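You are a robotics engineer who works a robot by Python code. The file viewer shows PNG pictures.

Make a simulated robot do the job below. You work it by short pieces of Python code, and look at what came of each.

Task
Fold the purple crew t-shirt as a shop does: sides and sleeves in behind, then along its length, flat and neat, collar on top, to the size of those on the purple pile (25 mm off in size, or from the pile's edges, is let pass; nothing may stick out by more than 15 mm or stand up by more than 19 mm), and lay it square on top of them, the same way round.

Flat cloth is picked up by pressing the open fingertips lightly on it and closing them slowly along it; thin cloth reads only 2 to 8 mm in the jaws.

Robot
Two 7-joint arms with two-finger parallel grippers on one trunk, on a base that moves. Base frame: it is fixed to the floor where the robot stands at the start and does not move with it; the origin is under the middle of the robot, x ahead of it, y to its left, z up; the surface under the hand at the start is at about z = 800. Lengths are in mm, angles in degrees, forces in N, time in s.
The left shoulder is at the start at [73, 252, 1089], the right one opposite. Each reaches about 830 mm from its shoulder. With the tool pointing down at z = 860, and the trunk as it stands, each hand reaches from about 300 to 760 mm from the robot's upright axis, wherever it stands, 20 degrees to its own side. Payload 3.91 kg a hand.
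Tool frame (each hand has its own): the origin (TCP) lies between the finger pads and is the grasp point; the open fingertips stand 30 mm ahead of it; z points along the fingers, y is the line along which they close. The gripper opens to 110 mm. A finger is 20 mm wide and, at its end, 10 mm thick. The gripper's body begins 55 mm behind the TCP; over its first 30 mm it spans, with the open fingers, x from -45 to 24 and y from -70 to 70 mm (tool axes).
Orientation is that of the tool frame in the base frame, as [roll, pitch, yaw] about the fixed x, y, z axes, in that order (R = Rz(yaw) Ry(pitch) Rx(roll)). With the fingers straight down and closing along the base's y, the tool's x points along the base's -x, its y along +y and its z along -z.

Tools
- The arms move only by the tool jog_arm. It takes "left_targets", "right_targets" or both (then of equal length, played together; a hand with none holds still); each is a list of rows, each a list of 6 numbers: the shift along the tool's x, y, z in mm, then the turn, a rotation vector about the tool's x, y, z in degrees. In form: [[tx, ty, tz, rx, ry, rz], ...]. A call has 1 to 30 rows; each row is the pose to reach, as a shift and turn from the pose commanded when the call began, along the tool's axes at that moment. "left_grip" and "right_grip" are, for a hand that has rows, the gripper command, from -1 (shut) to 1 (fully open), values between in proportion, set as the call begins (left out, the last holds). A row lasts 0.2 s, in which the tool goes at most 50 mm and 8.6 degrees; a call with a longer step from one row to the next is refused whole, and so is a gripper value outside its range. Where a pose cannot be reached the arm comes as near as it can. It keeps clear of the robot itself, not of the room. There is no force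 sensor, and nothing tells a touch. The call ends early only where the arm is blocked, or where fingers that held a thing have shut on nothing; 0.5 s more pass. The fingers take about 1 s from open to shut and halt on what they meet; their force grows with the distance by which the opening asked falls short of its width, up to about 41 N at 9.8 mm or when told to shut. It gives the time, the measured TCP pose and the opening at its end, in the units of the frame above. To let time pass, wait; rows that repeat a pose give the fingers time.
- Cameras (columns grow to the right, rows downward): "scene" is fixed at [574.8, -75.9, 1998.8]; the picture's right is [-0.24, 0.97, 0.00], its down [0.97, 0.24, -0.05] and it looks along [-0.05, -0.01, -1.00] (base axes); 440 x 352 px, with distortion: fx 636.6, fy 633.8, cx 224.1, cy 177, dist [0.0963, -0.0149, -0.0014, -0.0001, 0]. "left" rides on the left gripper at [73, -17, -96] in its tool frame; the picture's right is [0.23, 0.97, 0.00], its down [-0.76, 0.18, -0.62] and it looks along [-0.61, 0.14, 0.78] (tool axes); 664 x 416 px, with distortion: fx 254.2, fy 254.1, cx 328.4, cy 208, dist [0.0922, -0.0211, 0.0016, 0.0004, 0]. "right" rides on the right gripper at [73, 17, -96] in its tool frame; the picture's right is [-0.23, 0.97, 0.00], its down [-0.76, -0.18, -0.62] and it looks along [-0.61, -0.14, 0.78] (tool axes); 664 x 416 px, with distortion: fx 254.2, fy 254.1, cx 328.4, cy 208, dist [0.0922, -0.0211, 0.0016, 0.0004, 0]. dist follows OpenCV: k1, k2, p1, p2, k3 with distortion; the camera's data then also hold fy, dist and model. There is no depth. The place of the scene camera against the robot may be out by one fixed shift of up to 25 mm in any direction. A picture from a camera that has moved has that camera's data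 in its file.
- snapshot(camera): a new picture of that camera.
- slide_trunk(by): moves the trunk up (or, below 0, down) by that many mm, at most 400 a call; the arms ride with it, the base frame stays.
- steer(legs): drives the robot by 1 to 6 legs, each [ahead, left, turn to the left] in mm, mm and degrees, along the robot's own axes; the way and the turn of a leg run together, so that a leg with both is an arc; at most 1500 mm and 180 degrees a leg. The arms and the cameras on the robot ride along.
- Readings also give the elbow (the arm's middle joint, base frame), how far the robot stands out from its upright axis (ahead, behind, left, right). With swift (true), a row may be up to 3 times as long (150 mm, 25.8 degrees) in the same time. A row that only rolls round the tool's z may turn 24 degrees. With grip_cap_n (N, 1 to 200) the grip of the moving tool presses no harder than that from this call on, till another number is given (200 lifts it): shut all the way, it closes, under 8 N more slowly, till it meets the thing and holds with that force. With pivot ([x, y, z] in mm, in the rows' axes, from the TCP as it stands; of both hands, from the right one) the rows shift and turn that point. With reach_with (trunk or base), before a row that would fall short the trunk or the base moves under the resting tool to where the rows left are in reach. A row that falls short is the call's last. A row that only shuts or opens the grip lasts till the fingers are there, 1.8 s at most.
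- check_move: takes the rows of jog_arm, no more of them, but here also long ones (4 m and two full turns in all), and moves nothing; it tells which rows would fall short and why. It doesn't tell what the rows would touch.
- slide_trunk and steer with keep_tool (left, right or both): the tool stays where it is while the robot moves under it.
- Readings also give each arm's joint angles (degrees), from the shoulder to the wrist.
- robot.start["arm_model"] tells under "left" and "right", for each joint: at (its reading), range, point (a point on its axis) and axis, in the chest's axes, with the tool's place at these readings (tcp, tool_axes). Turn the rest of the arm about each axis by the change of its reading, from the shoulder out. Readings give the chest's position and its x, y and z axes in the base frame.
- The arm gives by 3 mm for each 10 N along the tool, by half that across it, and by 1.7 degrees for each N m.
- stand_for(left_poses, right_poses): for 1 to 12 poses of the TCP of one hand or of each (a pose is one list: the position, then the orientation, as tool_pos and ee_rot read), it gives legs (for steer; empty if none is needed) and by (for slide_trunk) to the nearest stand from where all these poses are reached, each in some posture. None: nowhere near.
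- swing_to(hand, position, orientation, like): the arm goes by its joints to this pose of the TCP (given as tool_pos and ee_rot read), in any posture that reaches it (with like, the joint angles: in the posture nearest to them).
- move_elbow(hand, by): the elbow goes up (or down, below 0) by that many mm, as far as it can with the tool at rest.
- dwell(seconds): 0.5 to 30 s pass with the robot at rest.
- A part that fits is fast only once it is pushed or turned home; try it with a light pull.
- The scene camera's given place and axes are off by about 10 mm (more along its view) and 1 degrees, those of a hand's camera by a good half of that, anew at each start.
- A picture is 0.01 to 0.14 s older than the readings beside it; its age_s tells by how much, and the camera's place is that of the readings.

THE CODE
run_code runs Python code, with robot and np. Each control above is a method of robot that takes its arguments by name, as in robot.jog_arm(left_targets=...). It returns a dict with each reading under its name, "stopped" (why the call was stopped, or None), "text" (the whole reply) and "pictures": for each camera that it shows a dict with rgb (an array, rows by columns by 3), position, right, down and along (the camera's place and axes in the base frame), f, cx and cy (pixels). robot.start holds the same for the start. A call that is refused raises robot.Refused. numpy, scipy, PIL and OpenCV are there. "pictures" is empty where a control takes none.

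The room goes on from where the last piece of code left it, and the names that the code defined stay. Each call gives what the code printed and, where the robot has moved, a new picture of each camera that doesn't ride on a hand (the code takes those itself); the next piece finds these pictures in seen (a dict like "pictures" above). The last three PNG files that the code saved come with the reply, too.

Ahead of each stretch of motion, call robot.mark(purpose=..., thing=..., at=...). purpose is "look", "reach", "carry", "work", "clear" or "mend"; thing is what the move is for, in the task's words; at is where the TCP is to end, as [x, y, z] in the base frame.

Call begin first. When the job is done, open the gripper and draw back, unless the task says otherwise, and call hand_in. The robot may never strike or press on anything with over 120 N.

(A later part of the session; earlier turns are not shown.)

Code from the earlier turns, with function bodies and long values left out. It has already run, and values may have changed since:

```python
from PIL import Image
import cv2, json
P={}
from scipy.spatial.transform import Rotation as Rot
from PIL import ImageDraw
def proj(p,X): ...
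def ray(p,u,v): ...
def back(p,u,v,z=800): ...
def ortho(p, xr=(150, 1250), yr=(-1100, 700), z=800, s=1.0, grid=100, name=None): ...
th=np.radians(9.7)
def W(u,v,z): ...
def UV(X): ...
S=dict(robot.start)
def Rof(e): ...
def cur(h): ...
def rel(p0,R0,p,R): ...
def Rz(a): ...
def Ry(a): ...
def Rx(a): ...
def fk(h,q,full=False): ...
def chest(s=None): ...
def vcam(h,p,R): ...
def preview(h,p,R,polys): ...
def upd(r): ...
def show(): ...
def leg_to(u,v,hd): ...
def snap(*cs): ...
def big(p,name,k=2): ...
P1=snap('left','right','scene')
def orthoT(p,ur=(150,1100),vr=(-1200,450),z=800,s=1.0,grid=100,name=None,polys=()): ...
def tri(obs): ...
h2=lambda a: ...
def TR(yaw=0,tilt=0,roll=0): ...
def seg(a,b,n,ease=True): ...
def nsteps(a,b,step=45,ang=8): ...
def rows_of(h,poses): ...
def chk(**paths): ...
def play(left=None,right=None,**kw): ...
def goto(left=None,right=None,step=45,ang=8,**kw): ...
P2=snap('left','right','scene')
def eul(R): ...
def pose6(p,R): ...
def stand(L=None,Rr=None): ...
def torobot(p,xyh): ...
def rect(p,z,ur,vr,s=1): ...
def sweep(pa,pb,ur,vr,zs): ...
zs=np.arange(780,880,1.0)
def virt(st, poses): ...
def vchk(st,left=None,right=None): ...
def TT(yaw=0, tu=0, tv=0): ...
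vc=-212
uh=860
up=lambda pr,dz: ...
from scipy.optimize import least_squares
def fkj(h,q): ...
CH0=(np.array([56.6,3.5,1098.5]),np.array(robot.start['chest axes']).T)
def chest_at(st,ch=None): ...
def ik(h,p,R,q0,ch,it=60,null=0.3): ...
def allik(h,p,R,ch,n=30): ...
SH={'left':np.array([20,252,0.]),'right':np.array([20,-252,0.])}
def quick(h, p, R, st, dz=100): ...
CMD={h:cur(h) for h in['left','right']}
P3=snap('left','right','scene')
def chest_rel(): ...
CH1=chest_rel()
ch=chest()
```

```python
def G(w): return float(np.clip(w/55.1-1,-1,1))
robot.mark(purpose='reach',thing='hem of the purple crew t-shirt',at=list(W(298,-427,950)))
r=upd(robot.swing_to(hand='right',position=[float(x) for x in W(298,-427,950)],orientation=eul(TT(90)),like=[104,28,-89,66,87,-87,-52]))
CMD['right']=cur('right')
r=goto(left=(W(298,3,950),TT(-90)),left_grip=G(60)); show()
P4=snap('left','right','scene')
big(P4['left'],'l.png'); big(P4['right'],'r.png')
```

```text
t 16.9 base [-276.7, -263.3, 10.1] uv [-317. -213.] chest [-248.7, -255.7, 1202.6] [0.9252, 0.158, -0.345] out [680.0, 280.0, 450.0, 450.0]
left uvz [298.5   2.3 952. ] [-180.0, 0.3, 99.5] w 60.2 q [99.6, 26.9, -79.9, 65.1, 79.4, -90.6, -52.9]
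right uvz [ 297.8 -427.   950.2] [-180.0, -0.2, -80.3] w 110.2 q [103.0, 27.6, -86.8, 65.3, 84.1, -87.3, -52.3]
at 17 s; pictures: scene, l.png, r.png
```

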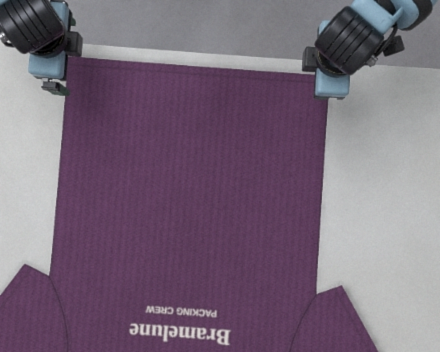

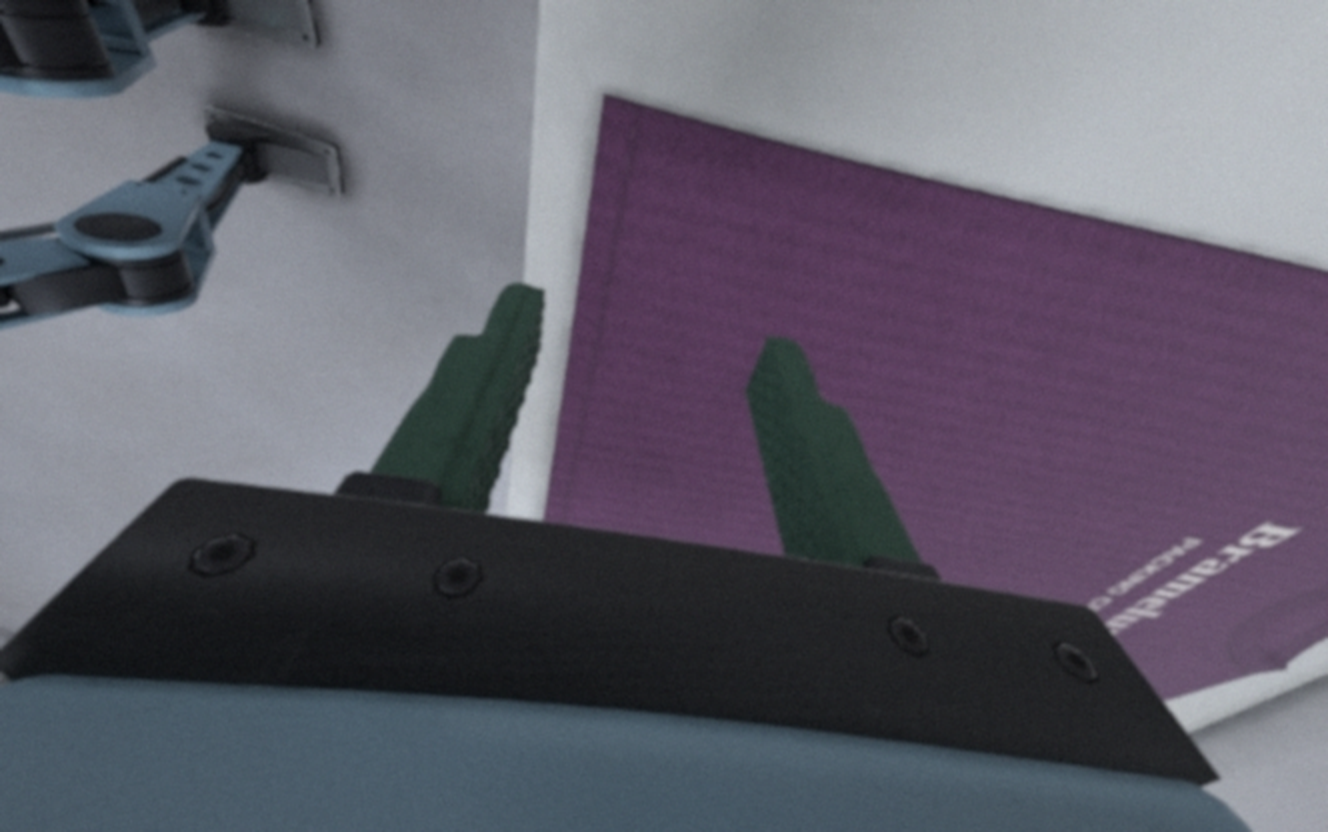

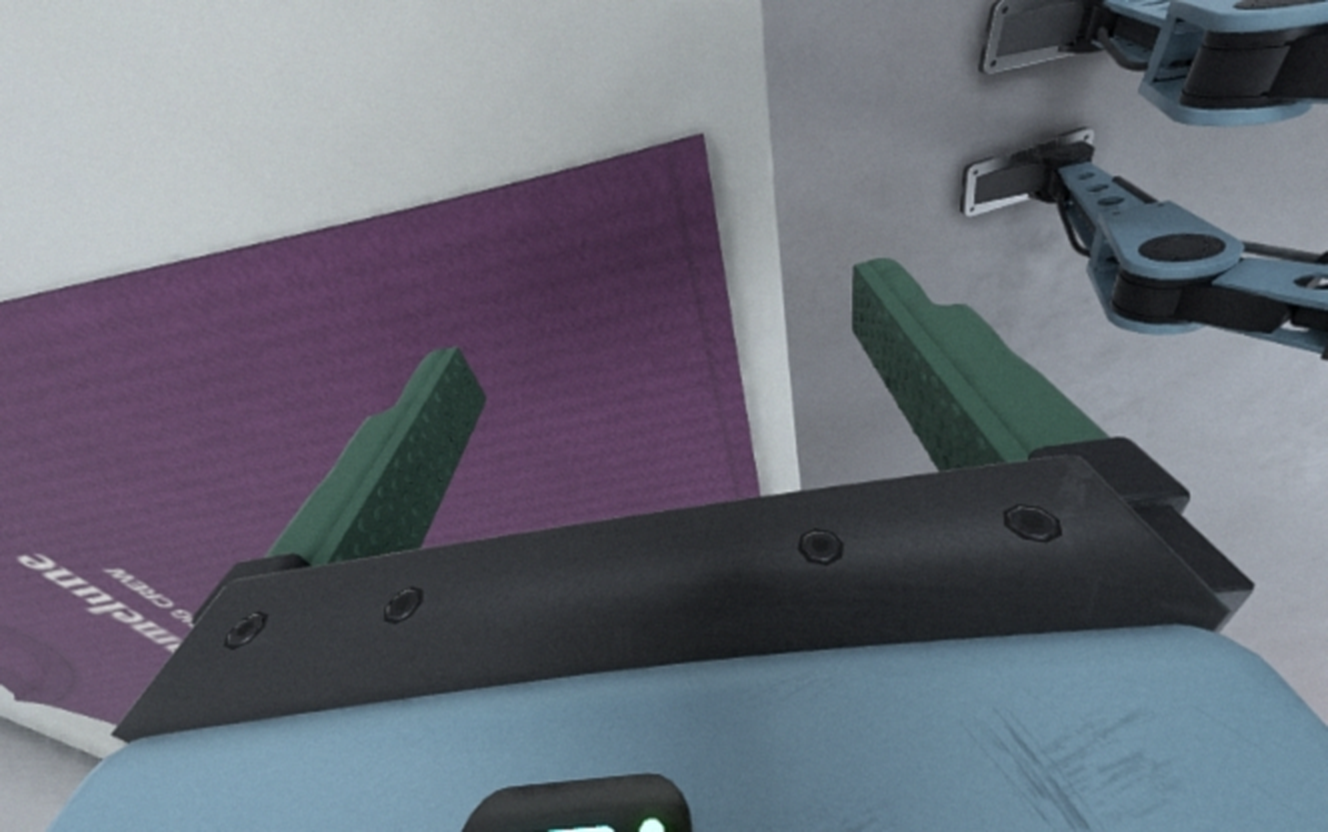

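```python
from scipy.ndimage import map_coordinates
names=['HL','AL','SLl','STl','SHl','SHr','STr','SLr','AR','HR']
V0=np.array([[264,35],[682,35],[664,84],[797,164],[902,0],[902,-424],[792,-590],[662,-510],[680,-459],[264,-460.]])
EDG=[(0,1),(1,2),(2,3),(3,4),(5,6),(6,7),(7,8),(8,9),(9,0)]
pics=[(h,Pk[h]) for Pk in[P,P1,P2,P3,P4] for h in['left','right']]+[('scene',P3['scene'])]
def adj(p,x):
    # x: shift (3) and turn (3, degrees) in the camera's own axes
    M=np.stack([p['right'],p['down'],p['along']],1); u_,_,vt=np.linalg.svd(M); M=u_@vt
    c=dict(p); M2=M@cv2.Rodrigues(np.radians(np.asarray(x[3:6],float)))[0]
    c['right'],c['down'],c['along']=M2.T; c['position']=p['position']+M@x[:3]; return c
def purple(im):
    im=im.astype(float); return ((im[...,0]-im[...,1])/(im.sum(-1)+30)>0.06)&((im[...,2]-im[...,1])/(im.sum(-1)+30)>0.05)
def Wn(a,z): a=np.atleast_2d(a); return np.stack([a[:,0]*np.cos(th)-a[:,1]*np.sin(th),a[:,0]*np.sin(th)+a[:,1]*np.cos(th),np.full(len(a),z)],1)
def edgepts(p,c,Vv,z,rng_=7):
    im=cv2.GaussianBlur(p['rgb'],(0,0),0.7); g=im[...,1].astype(float); pu=purple(im).astype(float); out=[]
    sat=(im.max(-1).astype(float)-im.min(-1))/(im.max(-1)+1.)
    for k,(a,b) in enumerate(EDG):
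        L=np.linalg.norm(Vv[a]-Vv[b]); d=(Vv[b]-Vv[a])/L; n=np.array([-d[1],d[0]])
        for t in np.arange(14,L-13,12):
            X=Vv[a]+d*t; q=proj(c,Wn([X,X+d,X+n],z))
            if q.min()<10 or q[0,0]>g.shape[1]-10 or q[0,1]>g.shape[0]-10: continue
            e=q[1]-q[0]; nn=np.array([-e[1],e[0]])/np.linalg.norm(e)
            if nn@(q[2]-q[0])<0: nn=-nn
            s=np.arange(-rng_,rng_+.01,0.25); xy=q[0]+s[:,None]*nn
            pr=map_coordinates(g,xy.T[::-1],order=1); pp=map_coordinates(pu,xy.T[::-1],order=1); ss=map_coordinates(sat,xy.T[::-1],order=1)
            if pp[:4].min()<0.9 or pr[-4:].min()<120 or ss[-4:].max()>0.12: continue
            dg=np.gradient(pr); i=np.argmax(dg)
            if i<6 or i>len(s)-7: continue
            w=np.clip(dg[i-6:i+7]-0.4*dg[i],0,None); out.append((k,q[0]+nn*(s[i-6:i+7]@w/w.sum())))
    return out
idx={'left':0,'right':1,'scene':2}
def unpack(x): return x[:18].reshape(3,6),x[18],x[19:39].reshape(10,2),x[39:].reshape(-1,6)
def camof(i,x):
    cm,z,Vv,pe=unpack(x); h,p=pics[i]; return adj(p,cm[idx[h]]+pe[i])
def rays(c,uv):
    K=np.array([[c['f'],0,c['cx']],[0,c['fy'],c['cy']],[0,0,1]])
    return cv2.undistortPointsIter(np.array(uv,float)[:,None],K,np.array(c['dist']),None,None,(3,100,1e-9))[:,0]
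x=np.r_[np.zeros(18),802,V0.ravel(),np.zeros(6*len(pics))]
# scene start: shift
x[12:15]=np.stack([P3['scene'][k] for k in['right','down','along']])@[-18,22,0]
for it in range(3):
    cm,z,Vv,pe=unpack(x); OB=[]
    for i,(h,p) in enumerate(pics):
        e=edgepts(p,camof(i,x),Vv,z,7 if it==0 else 5)
        OB.append((np.array([k for k,_ in e],int),rays(p,[q for _,q in e]) if e else None))
    def res(x):
        cm,z,Vv,pe=unpack(x); X=Wn(Vv,z); r=[]
        for i,(ks,n) in enumerate(OB):
            if n is None: continue
            c=camof(i,x); M=np.stack([c['right'],c['down'],c['along']]); Y=(X-c['position'])@M.T
            l=np.array([np.cross(Y[a],Y[b]) for a,b in EDG]); l/=np.linalg.norm(l[:,:2],axis=1)[:,None]
            r.append(((l[ks,:2]*n).sum(1)+l[ks,2])*c['f']/0.7)
        r+= [(cm[:2]/[3.5,3.5,3.5,.4,.4,.4]).ravel(),cm[2]/[18,18,18,.7,.7,.7],(pe/[1.5,1.5,1.5,.2,.2,.2]).ravel(),[(z-802)/8],(Vv-V0).ravel()/20]
        return np.concatenate(r)
    sol=least_squares(res,x,loss='soft_l1'); x=sol.x
    print([len(o[0]) for o in OB],np.sqrt(np.mean(sol.fun**2)))
cm,z,Vv,pe=unpack(x); print(cm.round(2),z); print(dict(zip(names,Vv.round(1).tolist()))); print(pe.round(1))
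CAL={h:cm[idx[h]].copy() for h in idx}; CAL['scene']=CAL['scene']+pe[-1]
cov=np.linalg.inv(sol.jac.T@sol.jac); print('sd z',np.sqrt(cov[18,18]))
```

```text
[72, 60, 78, 45, 68, 29, 91, 58, 20, 0, 122] 0.18858448654332305
[76, 86, 84, 48, 72, 40, 96, 58, 22, 18, 123] 0.19978970400610305
[77, 86, 84, 48, 72, 40, 96, 58, 22, 19, 123] 0.19808114057896764
[[  0.27  -1.98  -2.12  -0.27   0.04  -0.13]
 [  4.22   1.67  -0.44   0.08   0.04   0.08]
 [ 12.08 -11.95  -0.25  -0.05   0.67   0.11]] 798.9266593241712
{'HL': [267.2, 36.0], 'AL': [682.0, 34.8], 'SLl': [662.1, 82.8], 'STl': [799.5, 168.8], 'SHl': [904.1, 1.3], 'SHr': [904.5, -425.5], 'STr': [798.0, -595.2], 'SLr': [660.8, -509.2], 'AR': [681.0, -460.5], 'HR': [266.7, -460.1]}
[[-0.4  0.1  0.5  0.1 -0.   0. ]
 [ 0.1  0.2 -0.2 -0.   0.   0.1]
 [ 0.3 -0.8  0.  -0.  -0.   0.1]
 [ 0.8  0.3 -0.2 -0.   0.1  0. ]
 [-0.3  0.3 -0.1 -0.1 -0.  -0. ]
 [ 0.  -0.2 -0.1  0.1  0.  -0. ]
 [-0.2 -0.  -0.9 -0.  -0.1 -0. ]
 [-0.3 -0.1  0.4 -0.  -0.  -0.1]
 [ 0.7  0.1  0.1 -0.   0.1 -0.1]
 [-0.1  0.   0.   0.  -0.1  0.1]
 [ 0.1 -0.1 -0.  -0.   0.   0. ]]
sd z 2.9315042402353915
at 17 s; pictures: none, as the robot has not moved
```

```python
def cal(h,p): return adj(p,CAL[h])
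def tips(h,w=None,pose=None):
    p,R=pose or cur(h); w=S[h+'_grip_width'] if w is None else w
    return [[p+R.apply([x,s*(w/2+y),30]) for x,y in[(10,0),(-10,0),(-10,10),(10,10),(10,0)]] for s in(1,-1)]
def overlay(h,p,polys,k=2,crop=None):
    c=cal(h,p); I=Image.fromarray(p['rgb']).resize((p['rgb'].shape[1]*k,p['rgb'].shape[0]*k),Image.LANCZOS); D=ImageDraw.Draw(I)
    for pl in polys: D.line([tuple(q) for q in (proj(c,np.array(pl))+0.5)*k],fill=(255,255,0))
    return I.crop([c_*k for c_ in crop]) if crop else I
a=overlay('left',P4['left'],tips('left'),4,(200,110,460,230)); b=overlay('right',P4['right'],tips('right'),4,(200,110,460,230))
Image.fromarray(np.vstack([a,b])).save('t.png')
c1,c2,c3=cal('right',P1['right']),cal('right',P2['right']),cal('right',P3['right'])
for ur in[(330,400),(400,470),(470,540)]:
    print('text',ur,sweep(c1,c2,ur,(-930,-840),zs),sweep(c3,c2,ur,(-930,-840),zs))
orthoT(c2,z=850,vr=(-1100,-640),ur=(220,640),s=2.4,grid=50,name='o.png')
for nm,p,h,pts in[('l',P4['left'],'left',[(539,30),(527,270)]),('r',P4['right'],'right',[(763,20),(799,480)])]:
    print([UV(back(cal(h,p),h2(a),h2(b),799)).round(1) for a,b in pts])
```

```text
text (330, 400) (np.float64(855.0), np.float64(0.61)) (np.float64(851.0), np.float64(0.97))
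text (400, 470) (np.float64(852.0), np.float64(0.57)) (np.float64(849.0), np.float64(0.91))
text (470, 540) (np.float64(855.0), np.float64(0.64)) (np.float64(852.0), np.float64(0.95))
[array([239.6,  55.9, 799. ]), array([240.3, -40.2, 799. ])]
[array([ 239.1, -482.9,  799. ]), array([ 238.9, -232. ,  799. ])]
at 17 s; pictures: t.png, o.png
```

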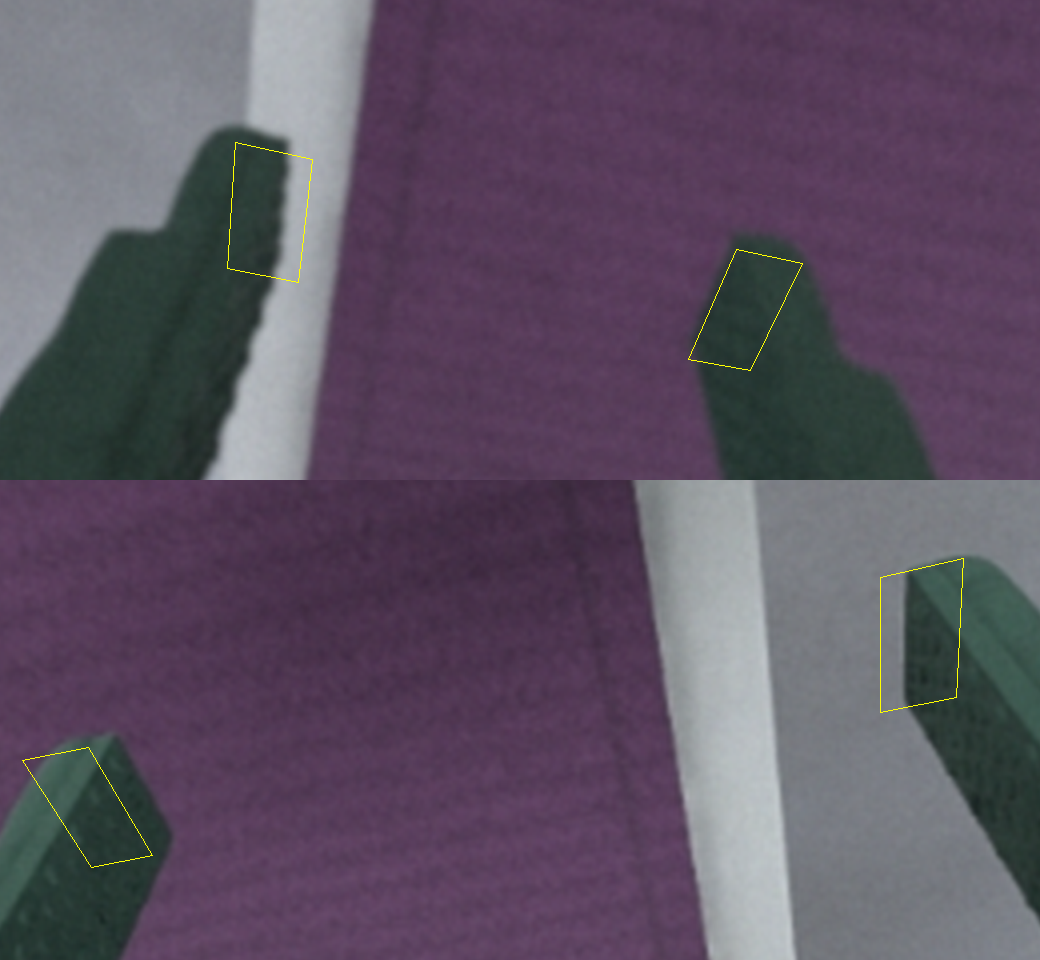

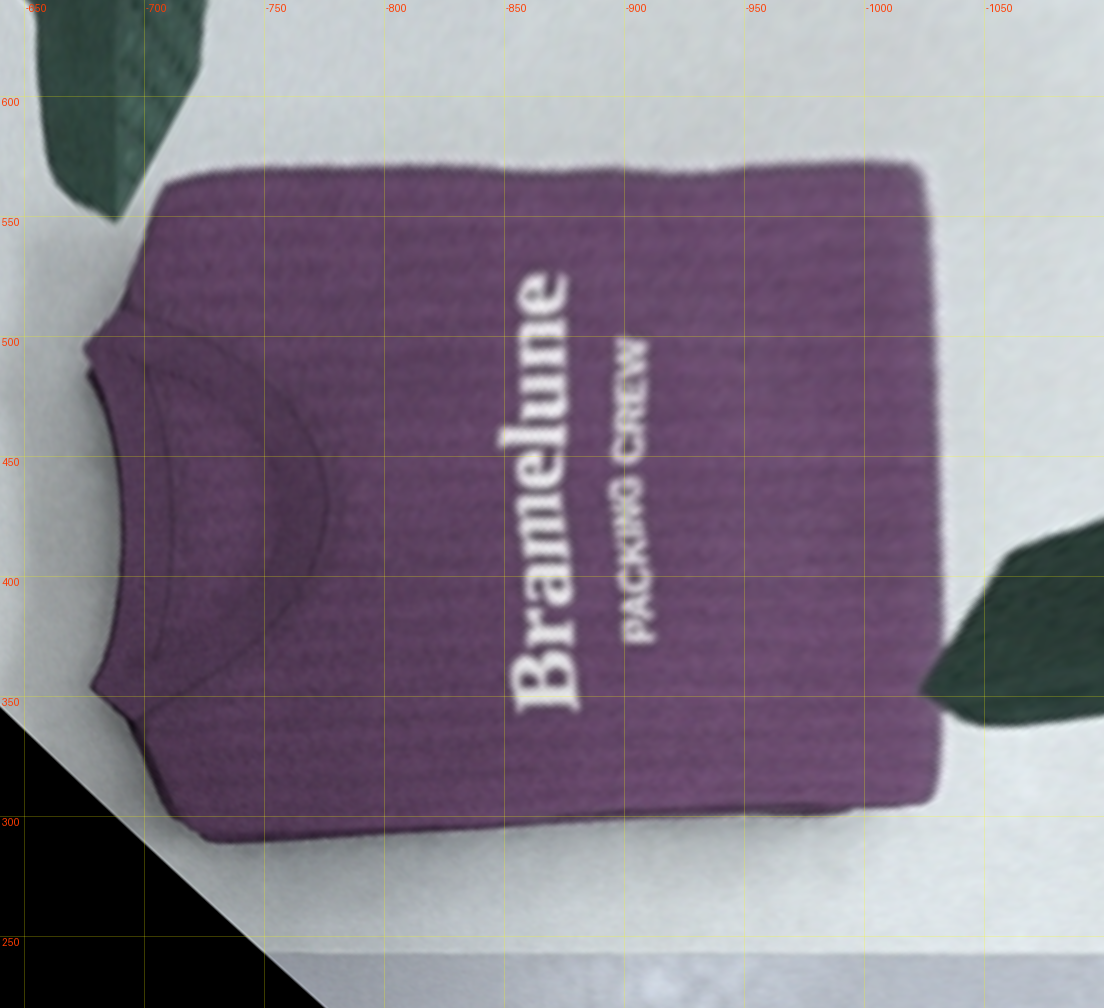

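```python
robot.mark(purpose='reach',thing='hem corners of the t-shirt',at=list(W(303,4,829)))
r=goto(left=(W(303,4,840),TT(-90)),right=(W(303,-428,840),TT(90)),step=35,right_grip=G(60)); show()
P5=snap('left','right'); T5={h:cur(h) for h in['left','right']}
a=overlay('left',P5['left'],tips('left'),4,(200,90,460,230)); b=overlay('right',P5['right'],tips('right'),4,(200,90,460,230))
Image.fromarray(np.vstack([a,b])).save('t.png')
for h in['left','right']:
    orthoT(cal(h,P5[h]),z=799,vr=(-80,80) if h=='left' else(-510,-350),ur=(220,400),s=4,grid=20,name=f'o{h}.png',polys=[Vv.tolist()+[Vv[0].tolist()]])
```

```text
t 18.1 base [-276.7, -263.4, 10.1] uv [-317. -213.] chest [-248.9, -255.7, 1202.5] [0.9252, 0.158, -0.345] out [680.0, 280.0, 420.0, 420.0]
left uvz [303.2   3.9 842.7] [179.9, 0.3, 99.5] w 60.2 q [90.5, 22.3, -81.2, 54.5, 74.7, -80.1, -58.1]
right uvz [ 302.5 -427.9  840.1] [179.8, 0.1, -80.3] w 59.5 q [93.9, 22.6, -89.5, 54.1, 81.3, -76.6, -57.6]
at 18 s; pictures: scene, t.png, oleft.png, oright.png
```

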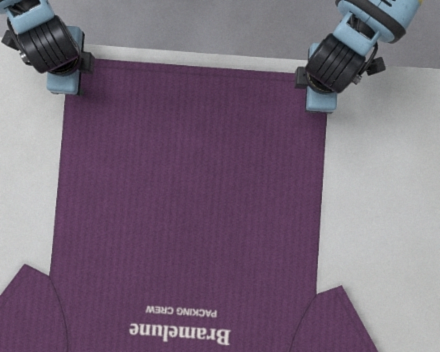

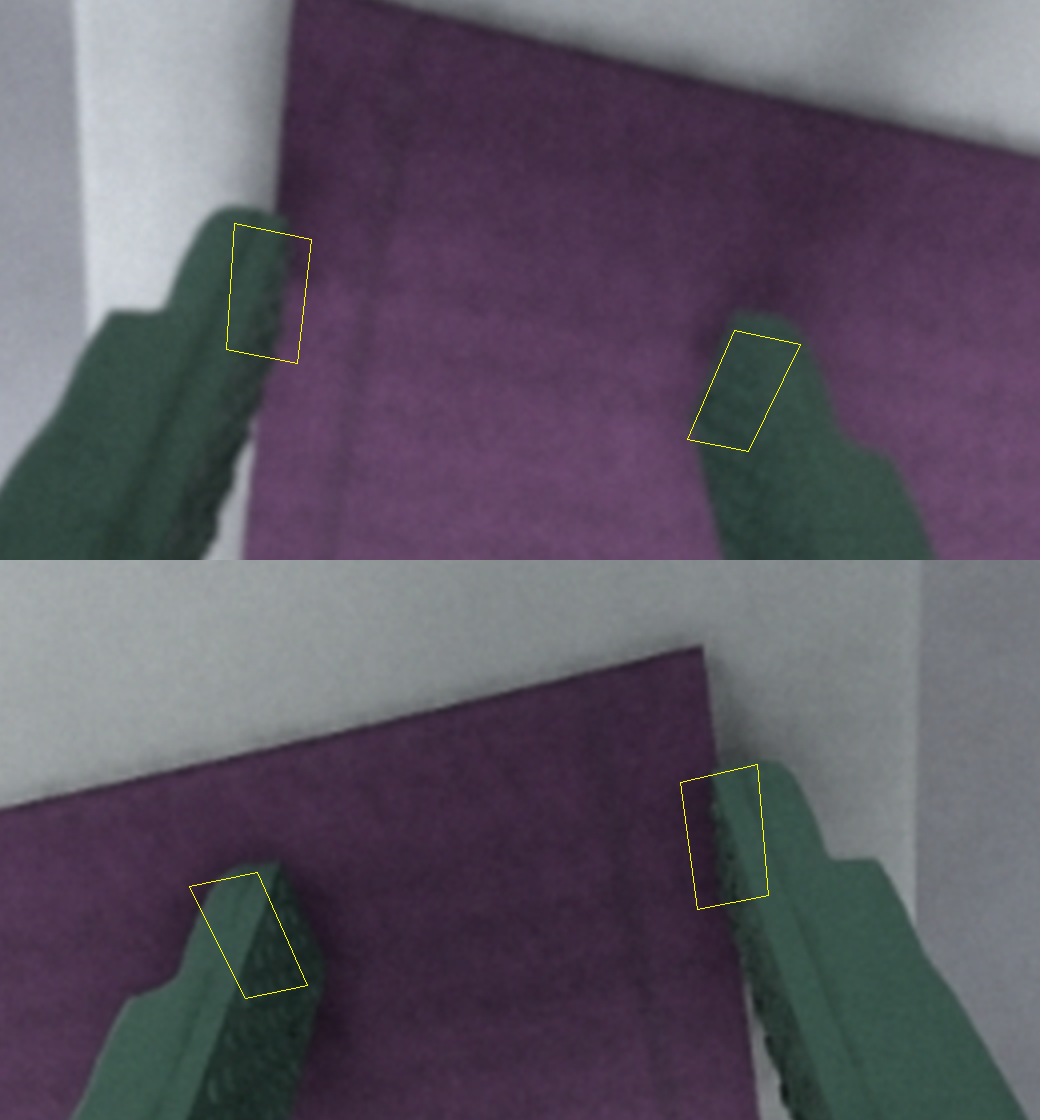

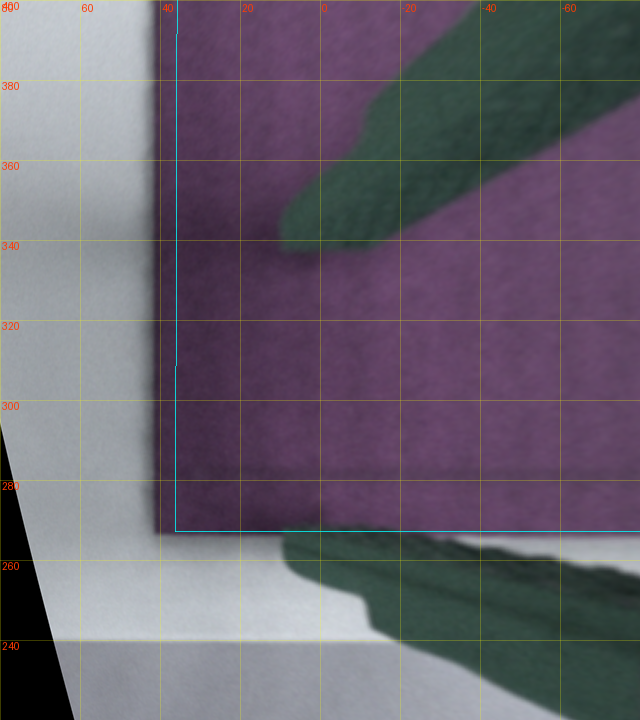

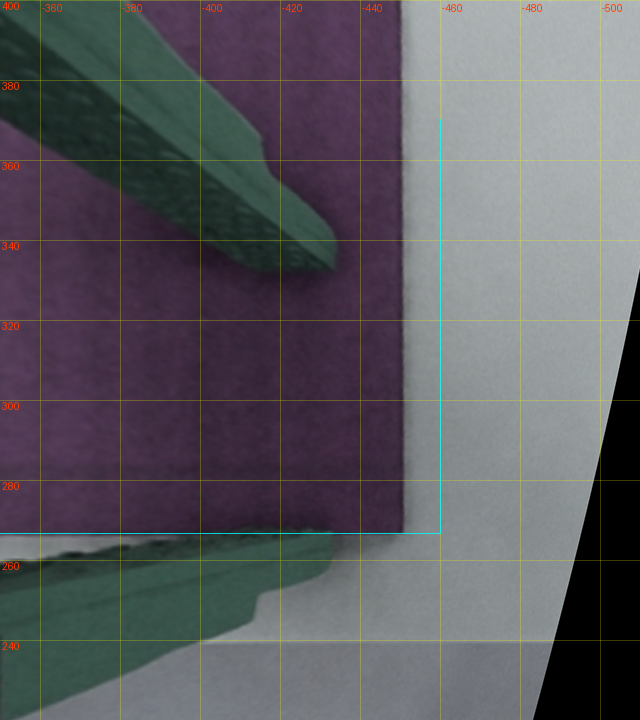

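```python
pics=[(h,Pk[h]) for Pk in[P,P1,P2,P3,P4,P5] for h in['left','right']]+[('scene',P3['scene'])]
x_old=x.copy(); x=np.r_[x_old[:39],np.zeros(6*len(pics))]
q4=lambda a,b,oy:(200+a/4-0.375,oy+b/4-0.375)
FT=[('left',[10,-30.1,30],q4(289,140,110)),('left',[10,30.1,30],q4(735,235,110)),('left',[-10,30.1,30],q4(694,340,110)),
    ('right',[10,-55.1,30],q4(117,735-480,110)),('right',[-10,-55.1,30],q4(172,835-480,110)),('right',[10,55.1,30],q4(906,572-480,110)),('right',[-10,55.1,30],q4(906,703-480,110))]
CT={h:vcam(h,np.zeros(3),Rot.identity()) for h in['left','right']}
for it in range(3):
    cm,z,Vv,pe=unpack(x); OB=[]
    for i,(h,p) in enumerate(pics):
        c=camof(i,x); near=i in(10,11)
        if near and it==0:
            c=dict(c); c['position']=c['position']+W(0,-5 if i==10 else -10,0)
        e=edgepts(p,c,Vv,z,7)
        OB.append((np.array([k for k,_ in e],int),rays(p,[q for _,q in e]) if e else None))
    def res2(x):
        cm=x[:18].reshape(3,6)
        return np.r_[res(x),np.concatenate([(proj(adj(CT[h],cm[idx[h]]),np.array(X,float))-uv)/2 for h,X,uv in FT])]
    sol=least_squares(res2,x,loss='soft_l1'); x=sol.x
    print([len(o[0]) for o in OB],np.sqrt(np.mean(sol.fun**2)))
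cm,z,Vv,pe=unpack(x); print(cm.round(2),z); print(dict(zip(names,Vv.round(1).tolist()))); print(pe.round(1)); print(sol.fun[-14:].round(1)*2)
print([np.bincount(o[0],minlength=9) for o in OB[-5:]])
for k in(P4,P5): print([ (UV(k[h]['position']).round(1),k[h]['along']) for h in['left','right']])
big(P5['left'],'l.png'); big(P5['right'],'r.png')
```

```text
[76, 85, 83, 47, 71, 40, 93, 57, 22, 19, 22, 19, 124] 0.30505506578756103
[75, 85, 82, 47, 71, 40, 92, 57, 50, 19, 23, 18, 123] 0.30684607048062823
[75, 85, 82, 47, 71, 40, 92, 57, 50, 19, 23, 18, 123] 0.30534256870540055
[[ 1.42  0.17 -1.8  -0.31  0.03  0.02]
 [ 2.81  2.59 -0.76  0.19  0.09  0.25]
 [16.48 -9.04 -3.57  0.    0.57  0.21]] 798.7406243273161
{'HL': [268.7, 39.1], 'AL': [684.8, 37.4], 'SLl': [664.9, 85.6], 'STl': [803.6, 172.1], 'SHl': [908.1, 3.7], 'SHr': [906.0, -426.5], 'STr': [799.6, -594.4], 'SLr': [662.2, -508.1], 'AR': [682.7, -459.4], 'HR': [266.9, -458.5]}
[[ 0.3  0.  -0.3  0.1  0.  -0. ]
 [ 1.4  0.   0.4  0.   0.1  0.1]
 [ 0.4 -1.1 -0.3 -0.   0.   0. ]
 [ 3.   0.6 -0.  -0.1  0.1 -0. ]
 [ 0.1  0.2 -0.3 -0.1 -0.  -0. ]
 [ 0.3 -0.2 -0.1  0.1  0.1 -0. ]
 [ 0.2 -0.  -1.9  0.  -0.  -0. ]
 [-0.1 -0.2  0.2  0.  -0.  -0.2]
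 [ 0.2  1.3  0.7 -0.1  0.1 -0. ]
 [ 0.3 -0.  -0.1  0.  -0.1  0.1]
 [ 0.7  0.8  0.5 -0.   0.   0.1]
 [-0.4 -7.7 -0.5  0.1 -0.1  0.2]
 [ 0.1 -0.1 -0.   0.   0.   0. ]]
[ 2.4 -0.2 -2.6 -1.2 -3.8  0.4 -1.4  1.4  0.2  3.6 -0.4 -1.2 -0.8  0.2]
[array([28,  0,  0,  0,  0,  0,  0,  0, 22]), array([ 0,  0,  0,  0,  0,  0,  0,  0, 19]), array([18,  0,  0,  0,  0,  0,  0,  0,  5]), array([ 0,  0,  0,  0,  0,  0,  0, 17,  1]), array([33,  3,  9,  0,  0,  2,  3, 33, 40])]
[(array([ 281.6,   76.1, 1047.6]), array([ 0.2402, -0.5796, -0.7787])), (array([ 280. , -500.1, 1045.7]), array([ 0.0375,  0.6191, -0.7845]))]
[(array([286.2,  77.9, 938.3]), array([ 0.242 , -0.5795, -0.7782])), (array([ 285.1, -501.4,  935.2]), array([ 0.0343,  0.6222, -0.7821]))]
at 18 s; pictures: l.png, r.png
```

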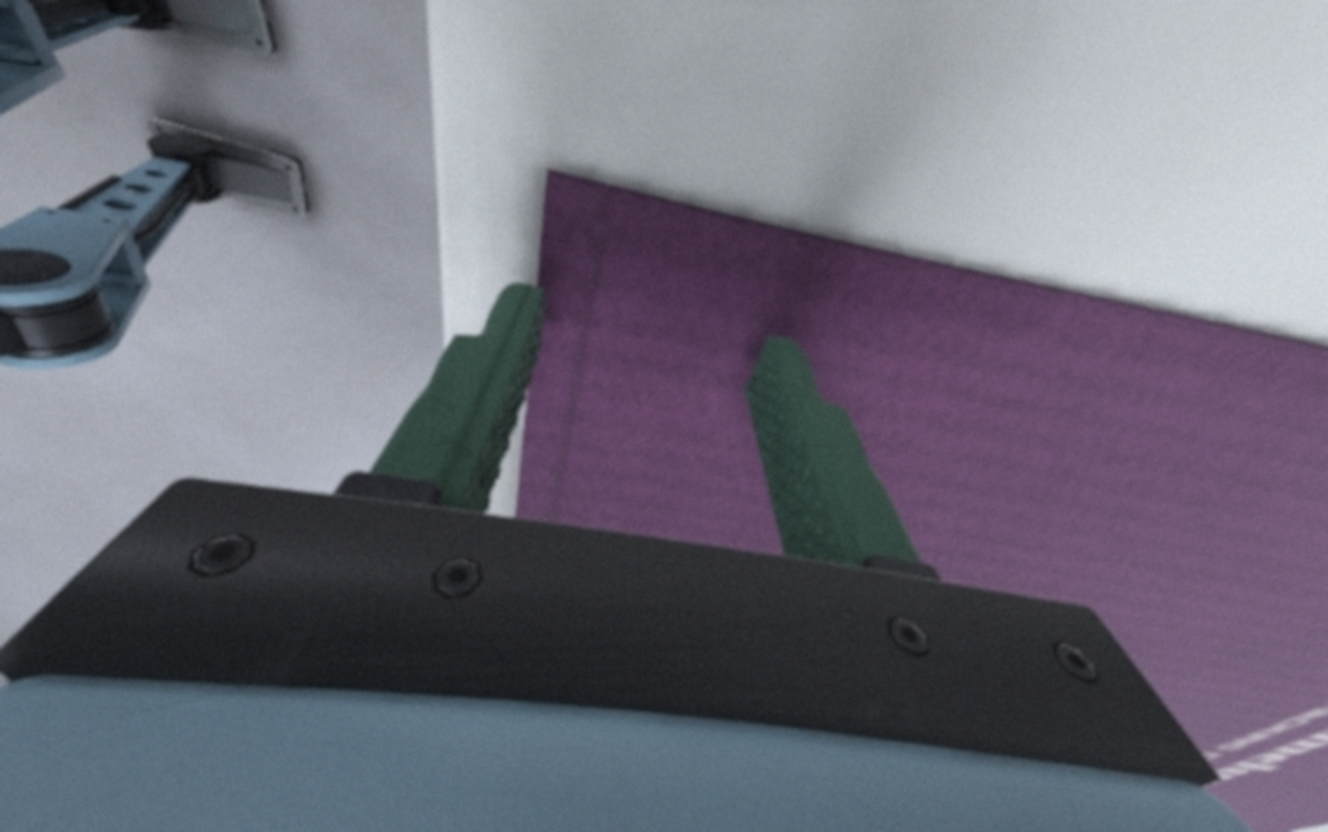

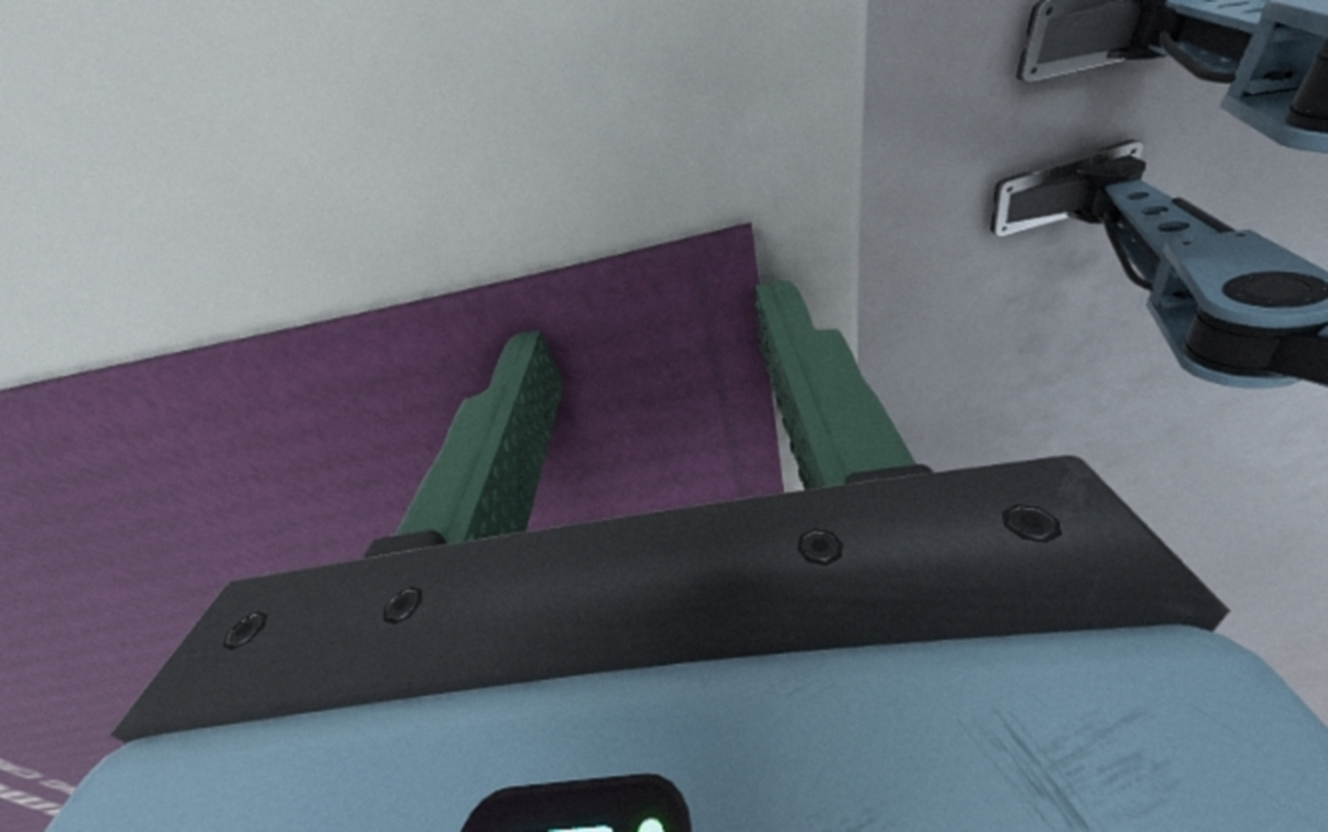

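```python
CAL={h:cm[idx[h]].copy() for h in idx}; CAL['scene']=CAL['scene']+pe[-1]
def sync(): 
    for h in['left','right']: CMD[h]=cur(h)
sync()
def both(name,crop=(170,60,490,260),k=3):
    Q=snap('left','right')
    ims=[np.array(Image.fromarray(Q[h]['rgb']).crop(crop).resize(((crop[2]-crop[0])*k,(crop[3]-crop[1])*k),Image.LANCZOS)) for h in['left','right']]
    Image.fromarray((255*(np.vstack(ims)/255.)**0.75).astype(np.uint8)).save(name); return Q
r=goto(left=(W(306,7,828),TT(-90)),right=(W(306,-421,828),TT(90)),step=7); show()
Q=both('t.png')
```

```text
right off by 9.3 0.4
time_s: 19.1
left_tool_pos: [299.3, 57.7, 829.6]
left_ee_rot: [-180.0, -0.1, 100.0]
left_grip_width: 60.2
left_joint angles: [89.5, 20.7, -81.3, 50.8, 74.1, -78.9, -59.5]
left_elbow: [10.0, 134.8, 1086.0]
right_tool_pos: [373.2, -364.7, 837.2]
right_ee_rot: [-179.7, 0.0, -80.5]
right_grip_width: 59.8
right_joint angles: [93.5, 20.7, -89.3, 51.2, 80.8, -76.1, -58.3]
right_elbow: [131.2, -537.9, 1103.9]
left joints allow a turn about the tool's z of: [110.0, -230.0]
right joints allow a turn about the tool's z of: [230.0, -110.0]
trunk travel left (down, up): [-453.0, 62.0]
robot x, y, heading: [-276.7, -263.4, 10.1]
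stands out: [680.0, 280.0, 410.0, 410.0]
chest position: [-251.1, -256.4, 1202.8]
chest axes: [[0.9261, 0.1579, -0.3425], [-0.1681, 0.9858, 0.0], [0.3376, 0.0575, 0.9395]]
t 19.1 base [-276.7, -263.4, 10.1] uv [-317. -213.] chest [-251.1, -256.4, 1202.8] [0.9261, 0.1579, -0.3425] out [680.0, 280.0, 410.0, 410.0]
left uvz [304.7   6.4 829.6] [-180.0, -0.1, 100.0] w 60.2 q [89.5, 20.7, -81.3, 50.8, 74.1, -78.9, -59.5]
right uvz [ 306.4 -422.4  837.2] [-179.7, 0.0, -80.5] w 59.8 q [93.5, 20.7, -89.3, 51.2, 80.8, -76.1, -58.3]
at 19 s; pictures: scene, t.png
```

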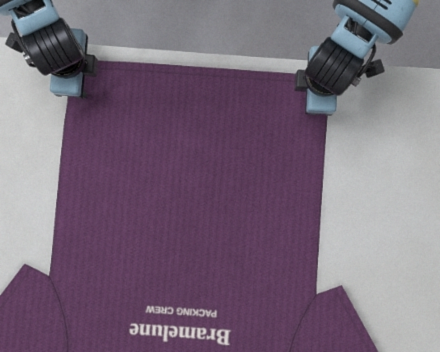

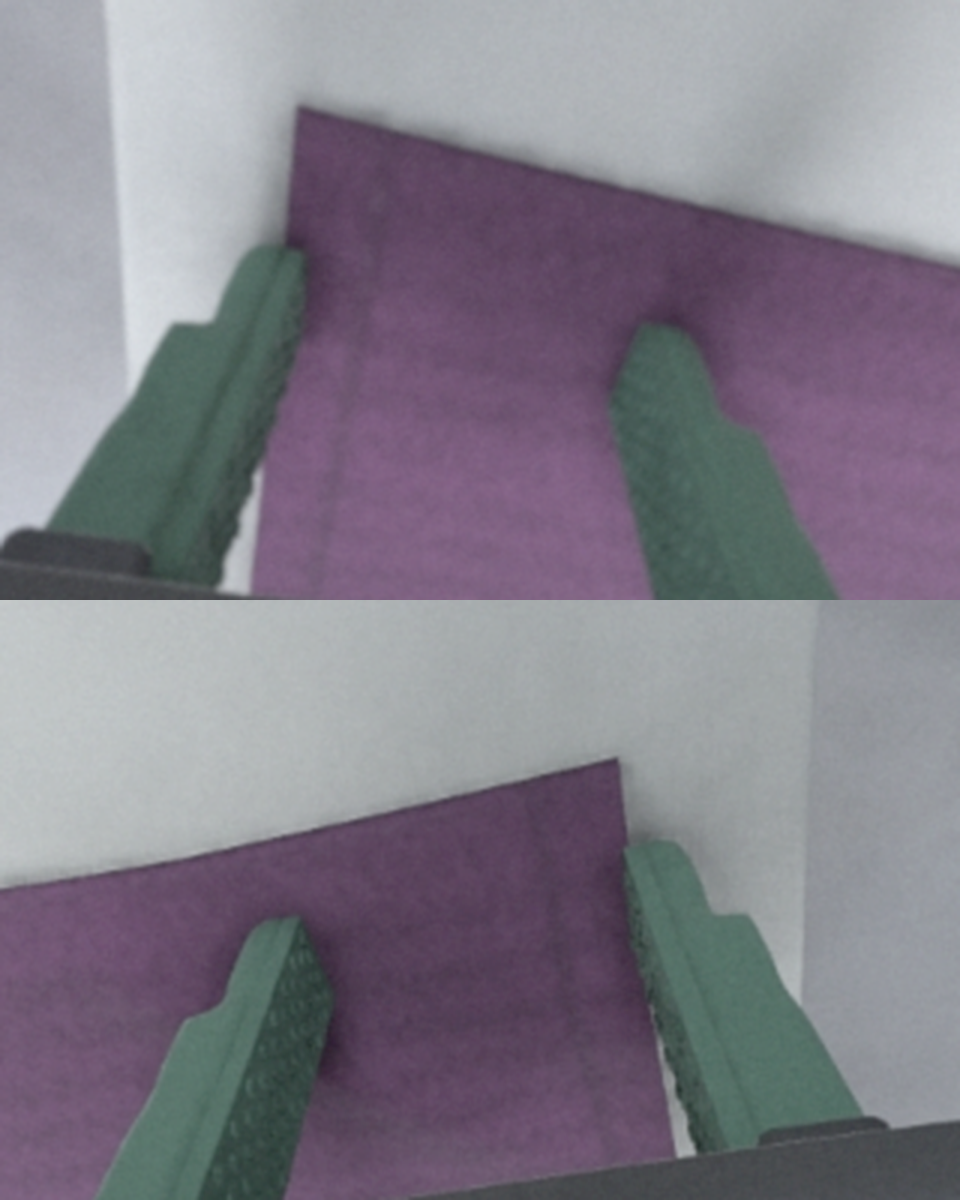

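```python
def play(left=None,right=None,**kw):
    paths={h:p for h,p in[('left',left),('right',right)] if p}
    r=upd(robot.jog_arm(**{h+'_targets':rows_of(h,ps) for h,ps in paths.items()},**kw))
    bad=r['stopped'] or 'short' in r['text']
    if bad: print(r['text'])
    for h,ps in paths.items():
        p,R=cur(h); e=UV(p)-UV(ps[-1][0]); a=np.degrees((R.inv()*ps[-1][1]).magnitude())
        print(h,'at',UV(p).round(1),'err',e.round(1),round(a,1),'w',S[h+'_grip_width'])
        CMD[h]=cur(h) if bad else ps[-1]
    return r
CMD['right']=(W(306,-421,828),TT(90))
r=play(left=[(W(306,7,825),TT(-90))],right=[(W(306,-421,834),TT(90))]); show()
Q=both('t.png')
```

```text
left at [305.3   6.3 829.3] err [-0.7 -0.7  4.3] 0.4 w 60.2
right at [ 305.9 -421.3  837.4] err [-0.1 -0.3  3.4] 0.3 w 59.5
t 19.6 base [-276.7, -263.3, 10.1] uv [-317. -213.] chest [-250.5, -256.5, 1202.1] [0.9255, 0.1584, -0.344] out [680.0, 280.0, 410.0, 410.0]
left uvz [305.3   6.3 829.3] [-179.8, -0.2, 100.0] w 60.2 q [89.6, 20.5, -81.2, 50.3, 74.2, -79.2, -59.8]
right uvz [ 305.9 -421.3  837.4] [-179.7, 0.0, -80.4] w 59.5 q [93.6, 21.0, -89.2, 51.9, 80.7, -76.2, -57.9]
at 20 s; pictures: scene, t.png
```

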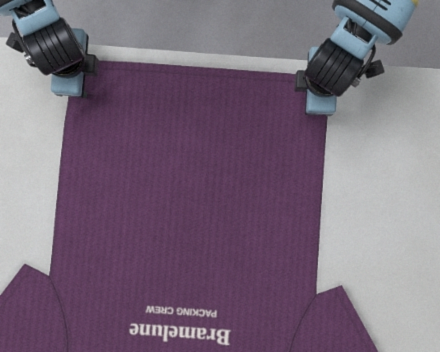

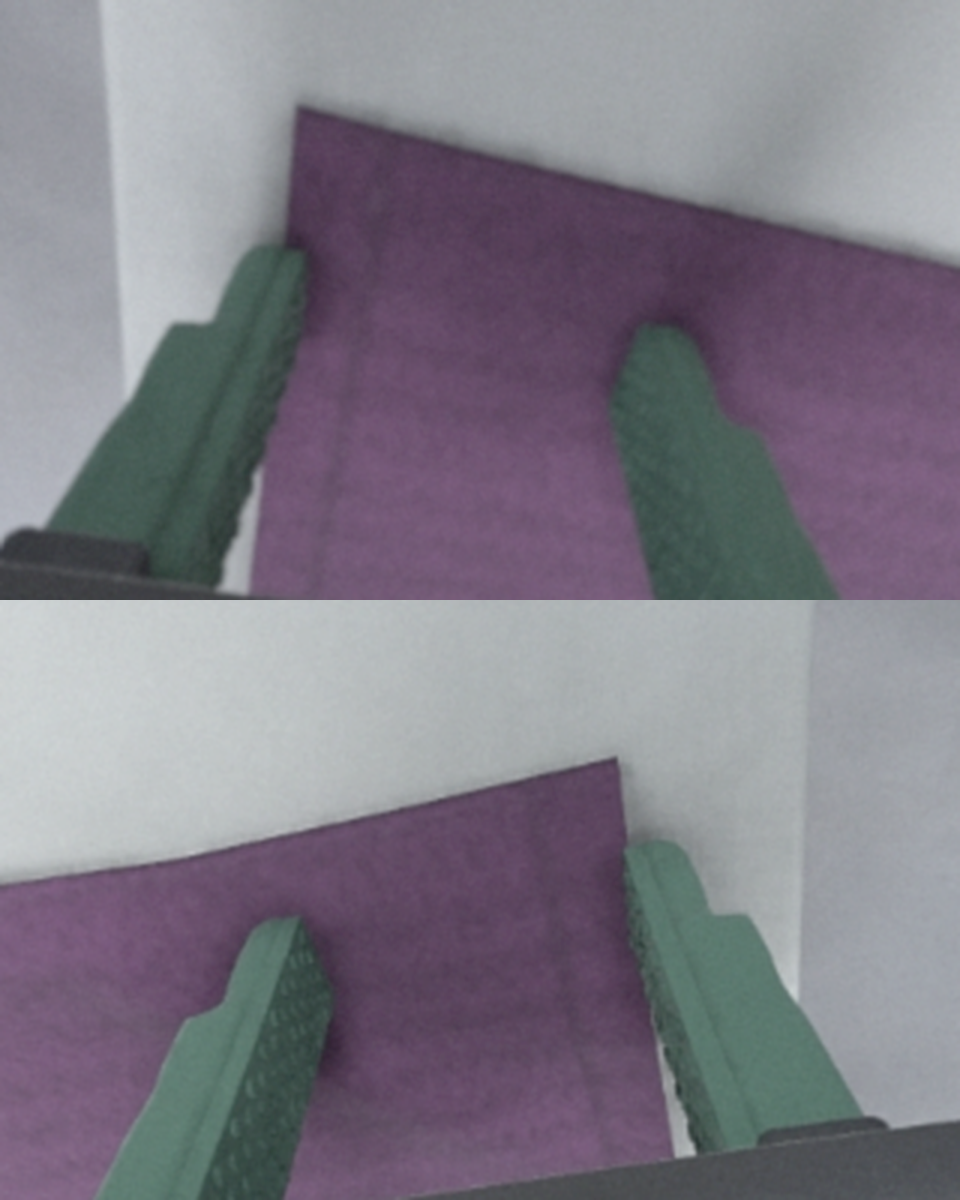

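```python
robot.mark(purpose='work',thing='pinch the hem of the t-shirt',at=list(W(334,7,827)))
for w in[45,30]:
    du=(60-w)/2
    r=play(left=[(W(306+du,7,826.5),TT(-90))],right=[(W(306+du,-421,834),TT(90))],left_grip=G(w),right_grip=G(w))
print(S['time_s'])
Q=both('t.png')
```

```text
left at [312.3   6.4 829.5] err [-1.2 -0.6  3. ] 0.3 w 45.2
right at [ 313.5 -420.4  837.7] err [0.  0.6 3.7] 0.2 w 44.5
left at [320.8   6.4 829.6] err [-0.2 -0.6  3.1] 0.3 w 28.6
right at [ 320.6 -420.4  837.3] err [-0.4  0.6  3.3] 0.4 w 29.9
21.2
at 21 s; pictures: scene, t.png
```

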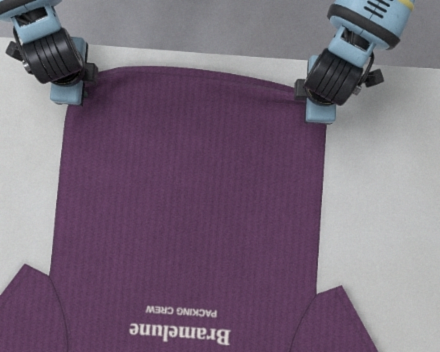

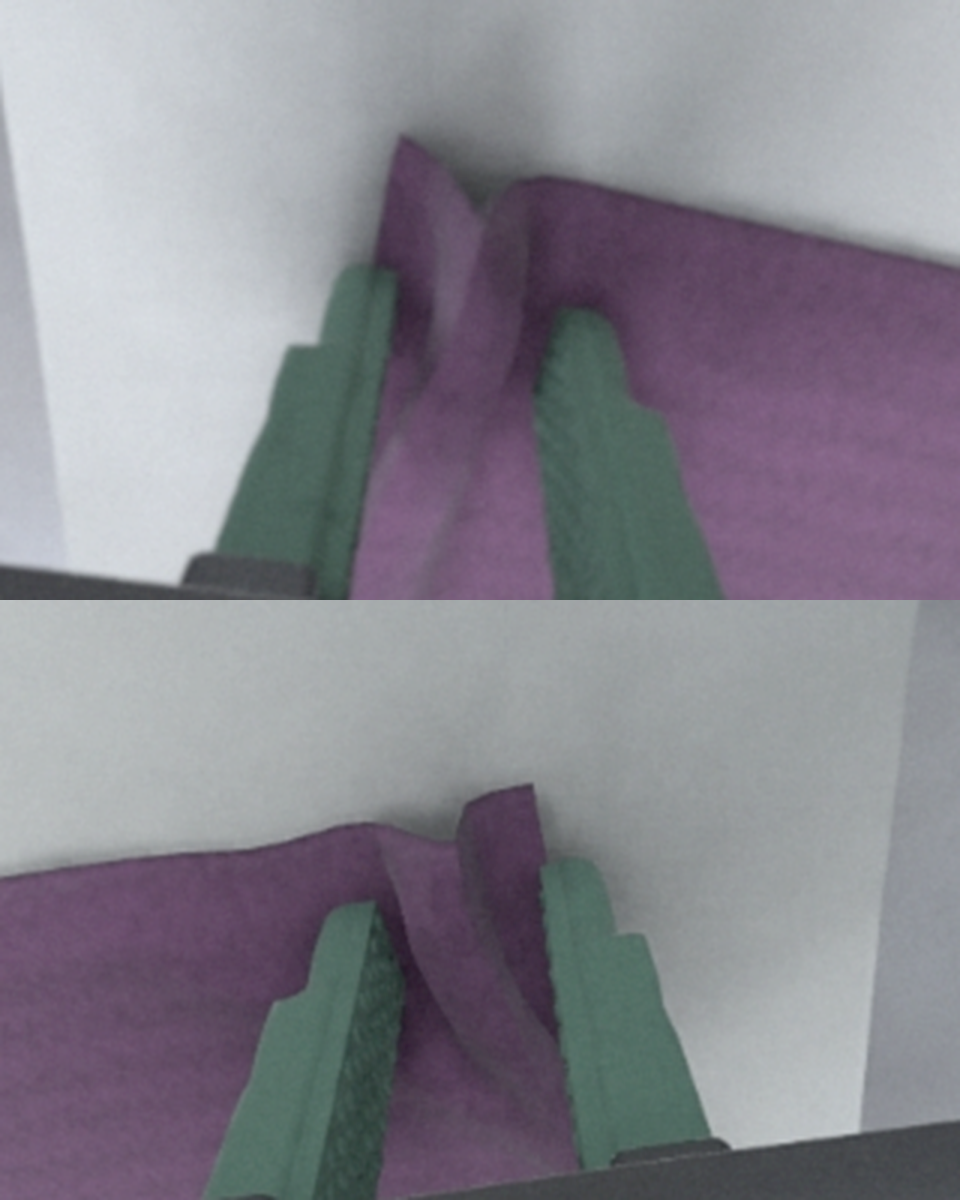

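```python
for w in[15,0]:
    du=(60-max(w,4))/2
    r=play(left=[(W(306+du,7,826.5),TT(-90))],right=[(W(306+du,-421,834),TT(90))],left_grip=G(w),right_grip=G(w))
print(S['time_s'])
Q=both('t.png'); big(snap('scene')['scene'],'s.png',3)
```

```text
left at [327.9   6.5 829.9] err [-0.6 -0.5  3.4] 0.3 w 15.0
right at [ 328.6 -420.5  837.4] err [0.1 0.5 3.4] 0.4 w 15.0
left at [332.6   6.8 829.7] err [-1.4 -0.2  3.2] 0.2 w 3.4
right at [ 333.3 -420.9  837.4] err [-0.7  0.1  3.4] 0.5 w 3.4
22.7
at 23 s; pictures: scene, t.png, s.png
```

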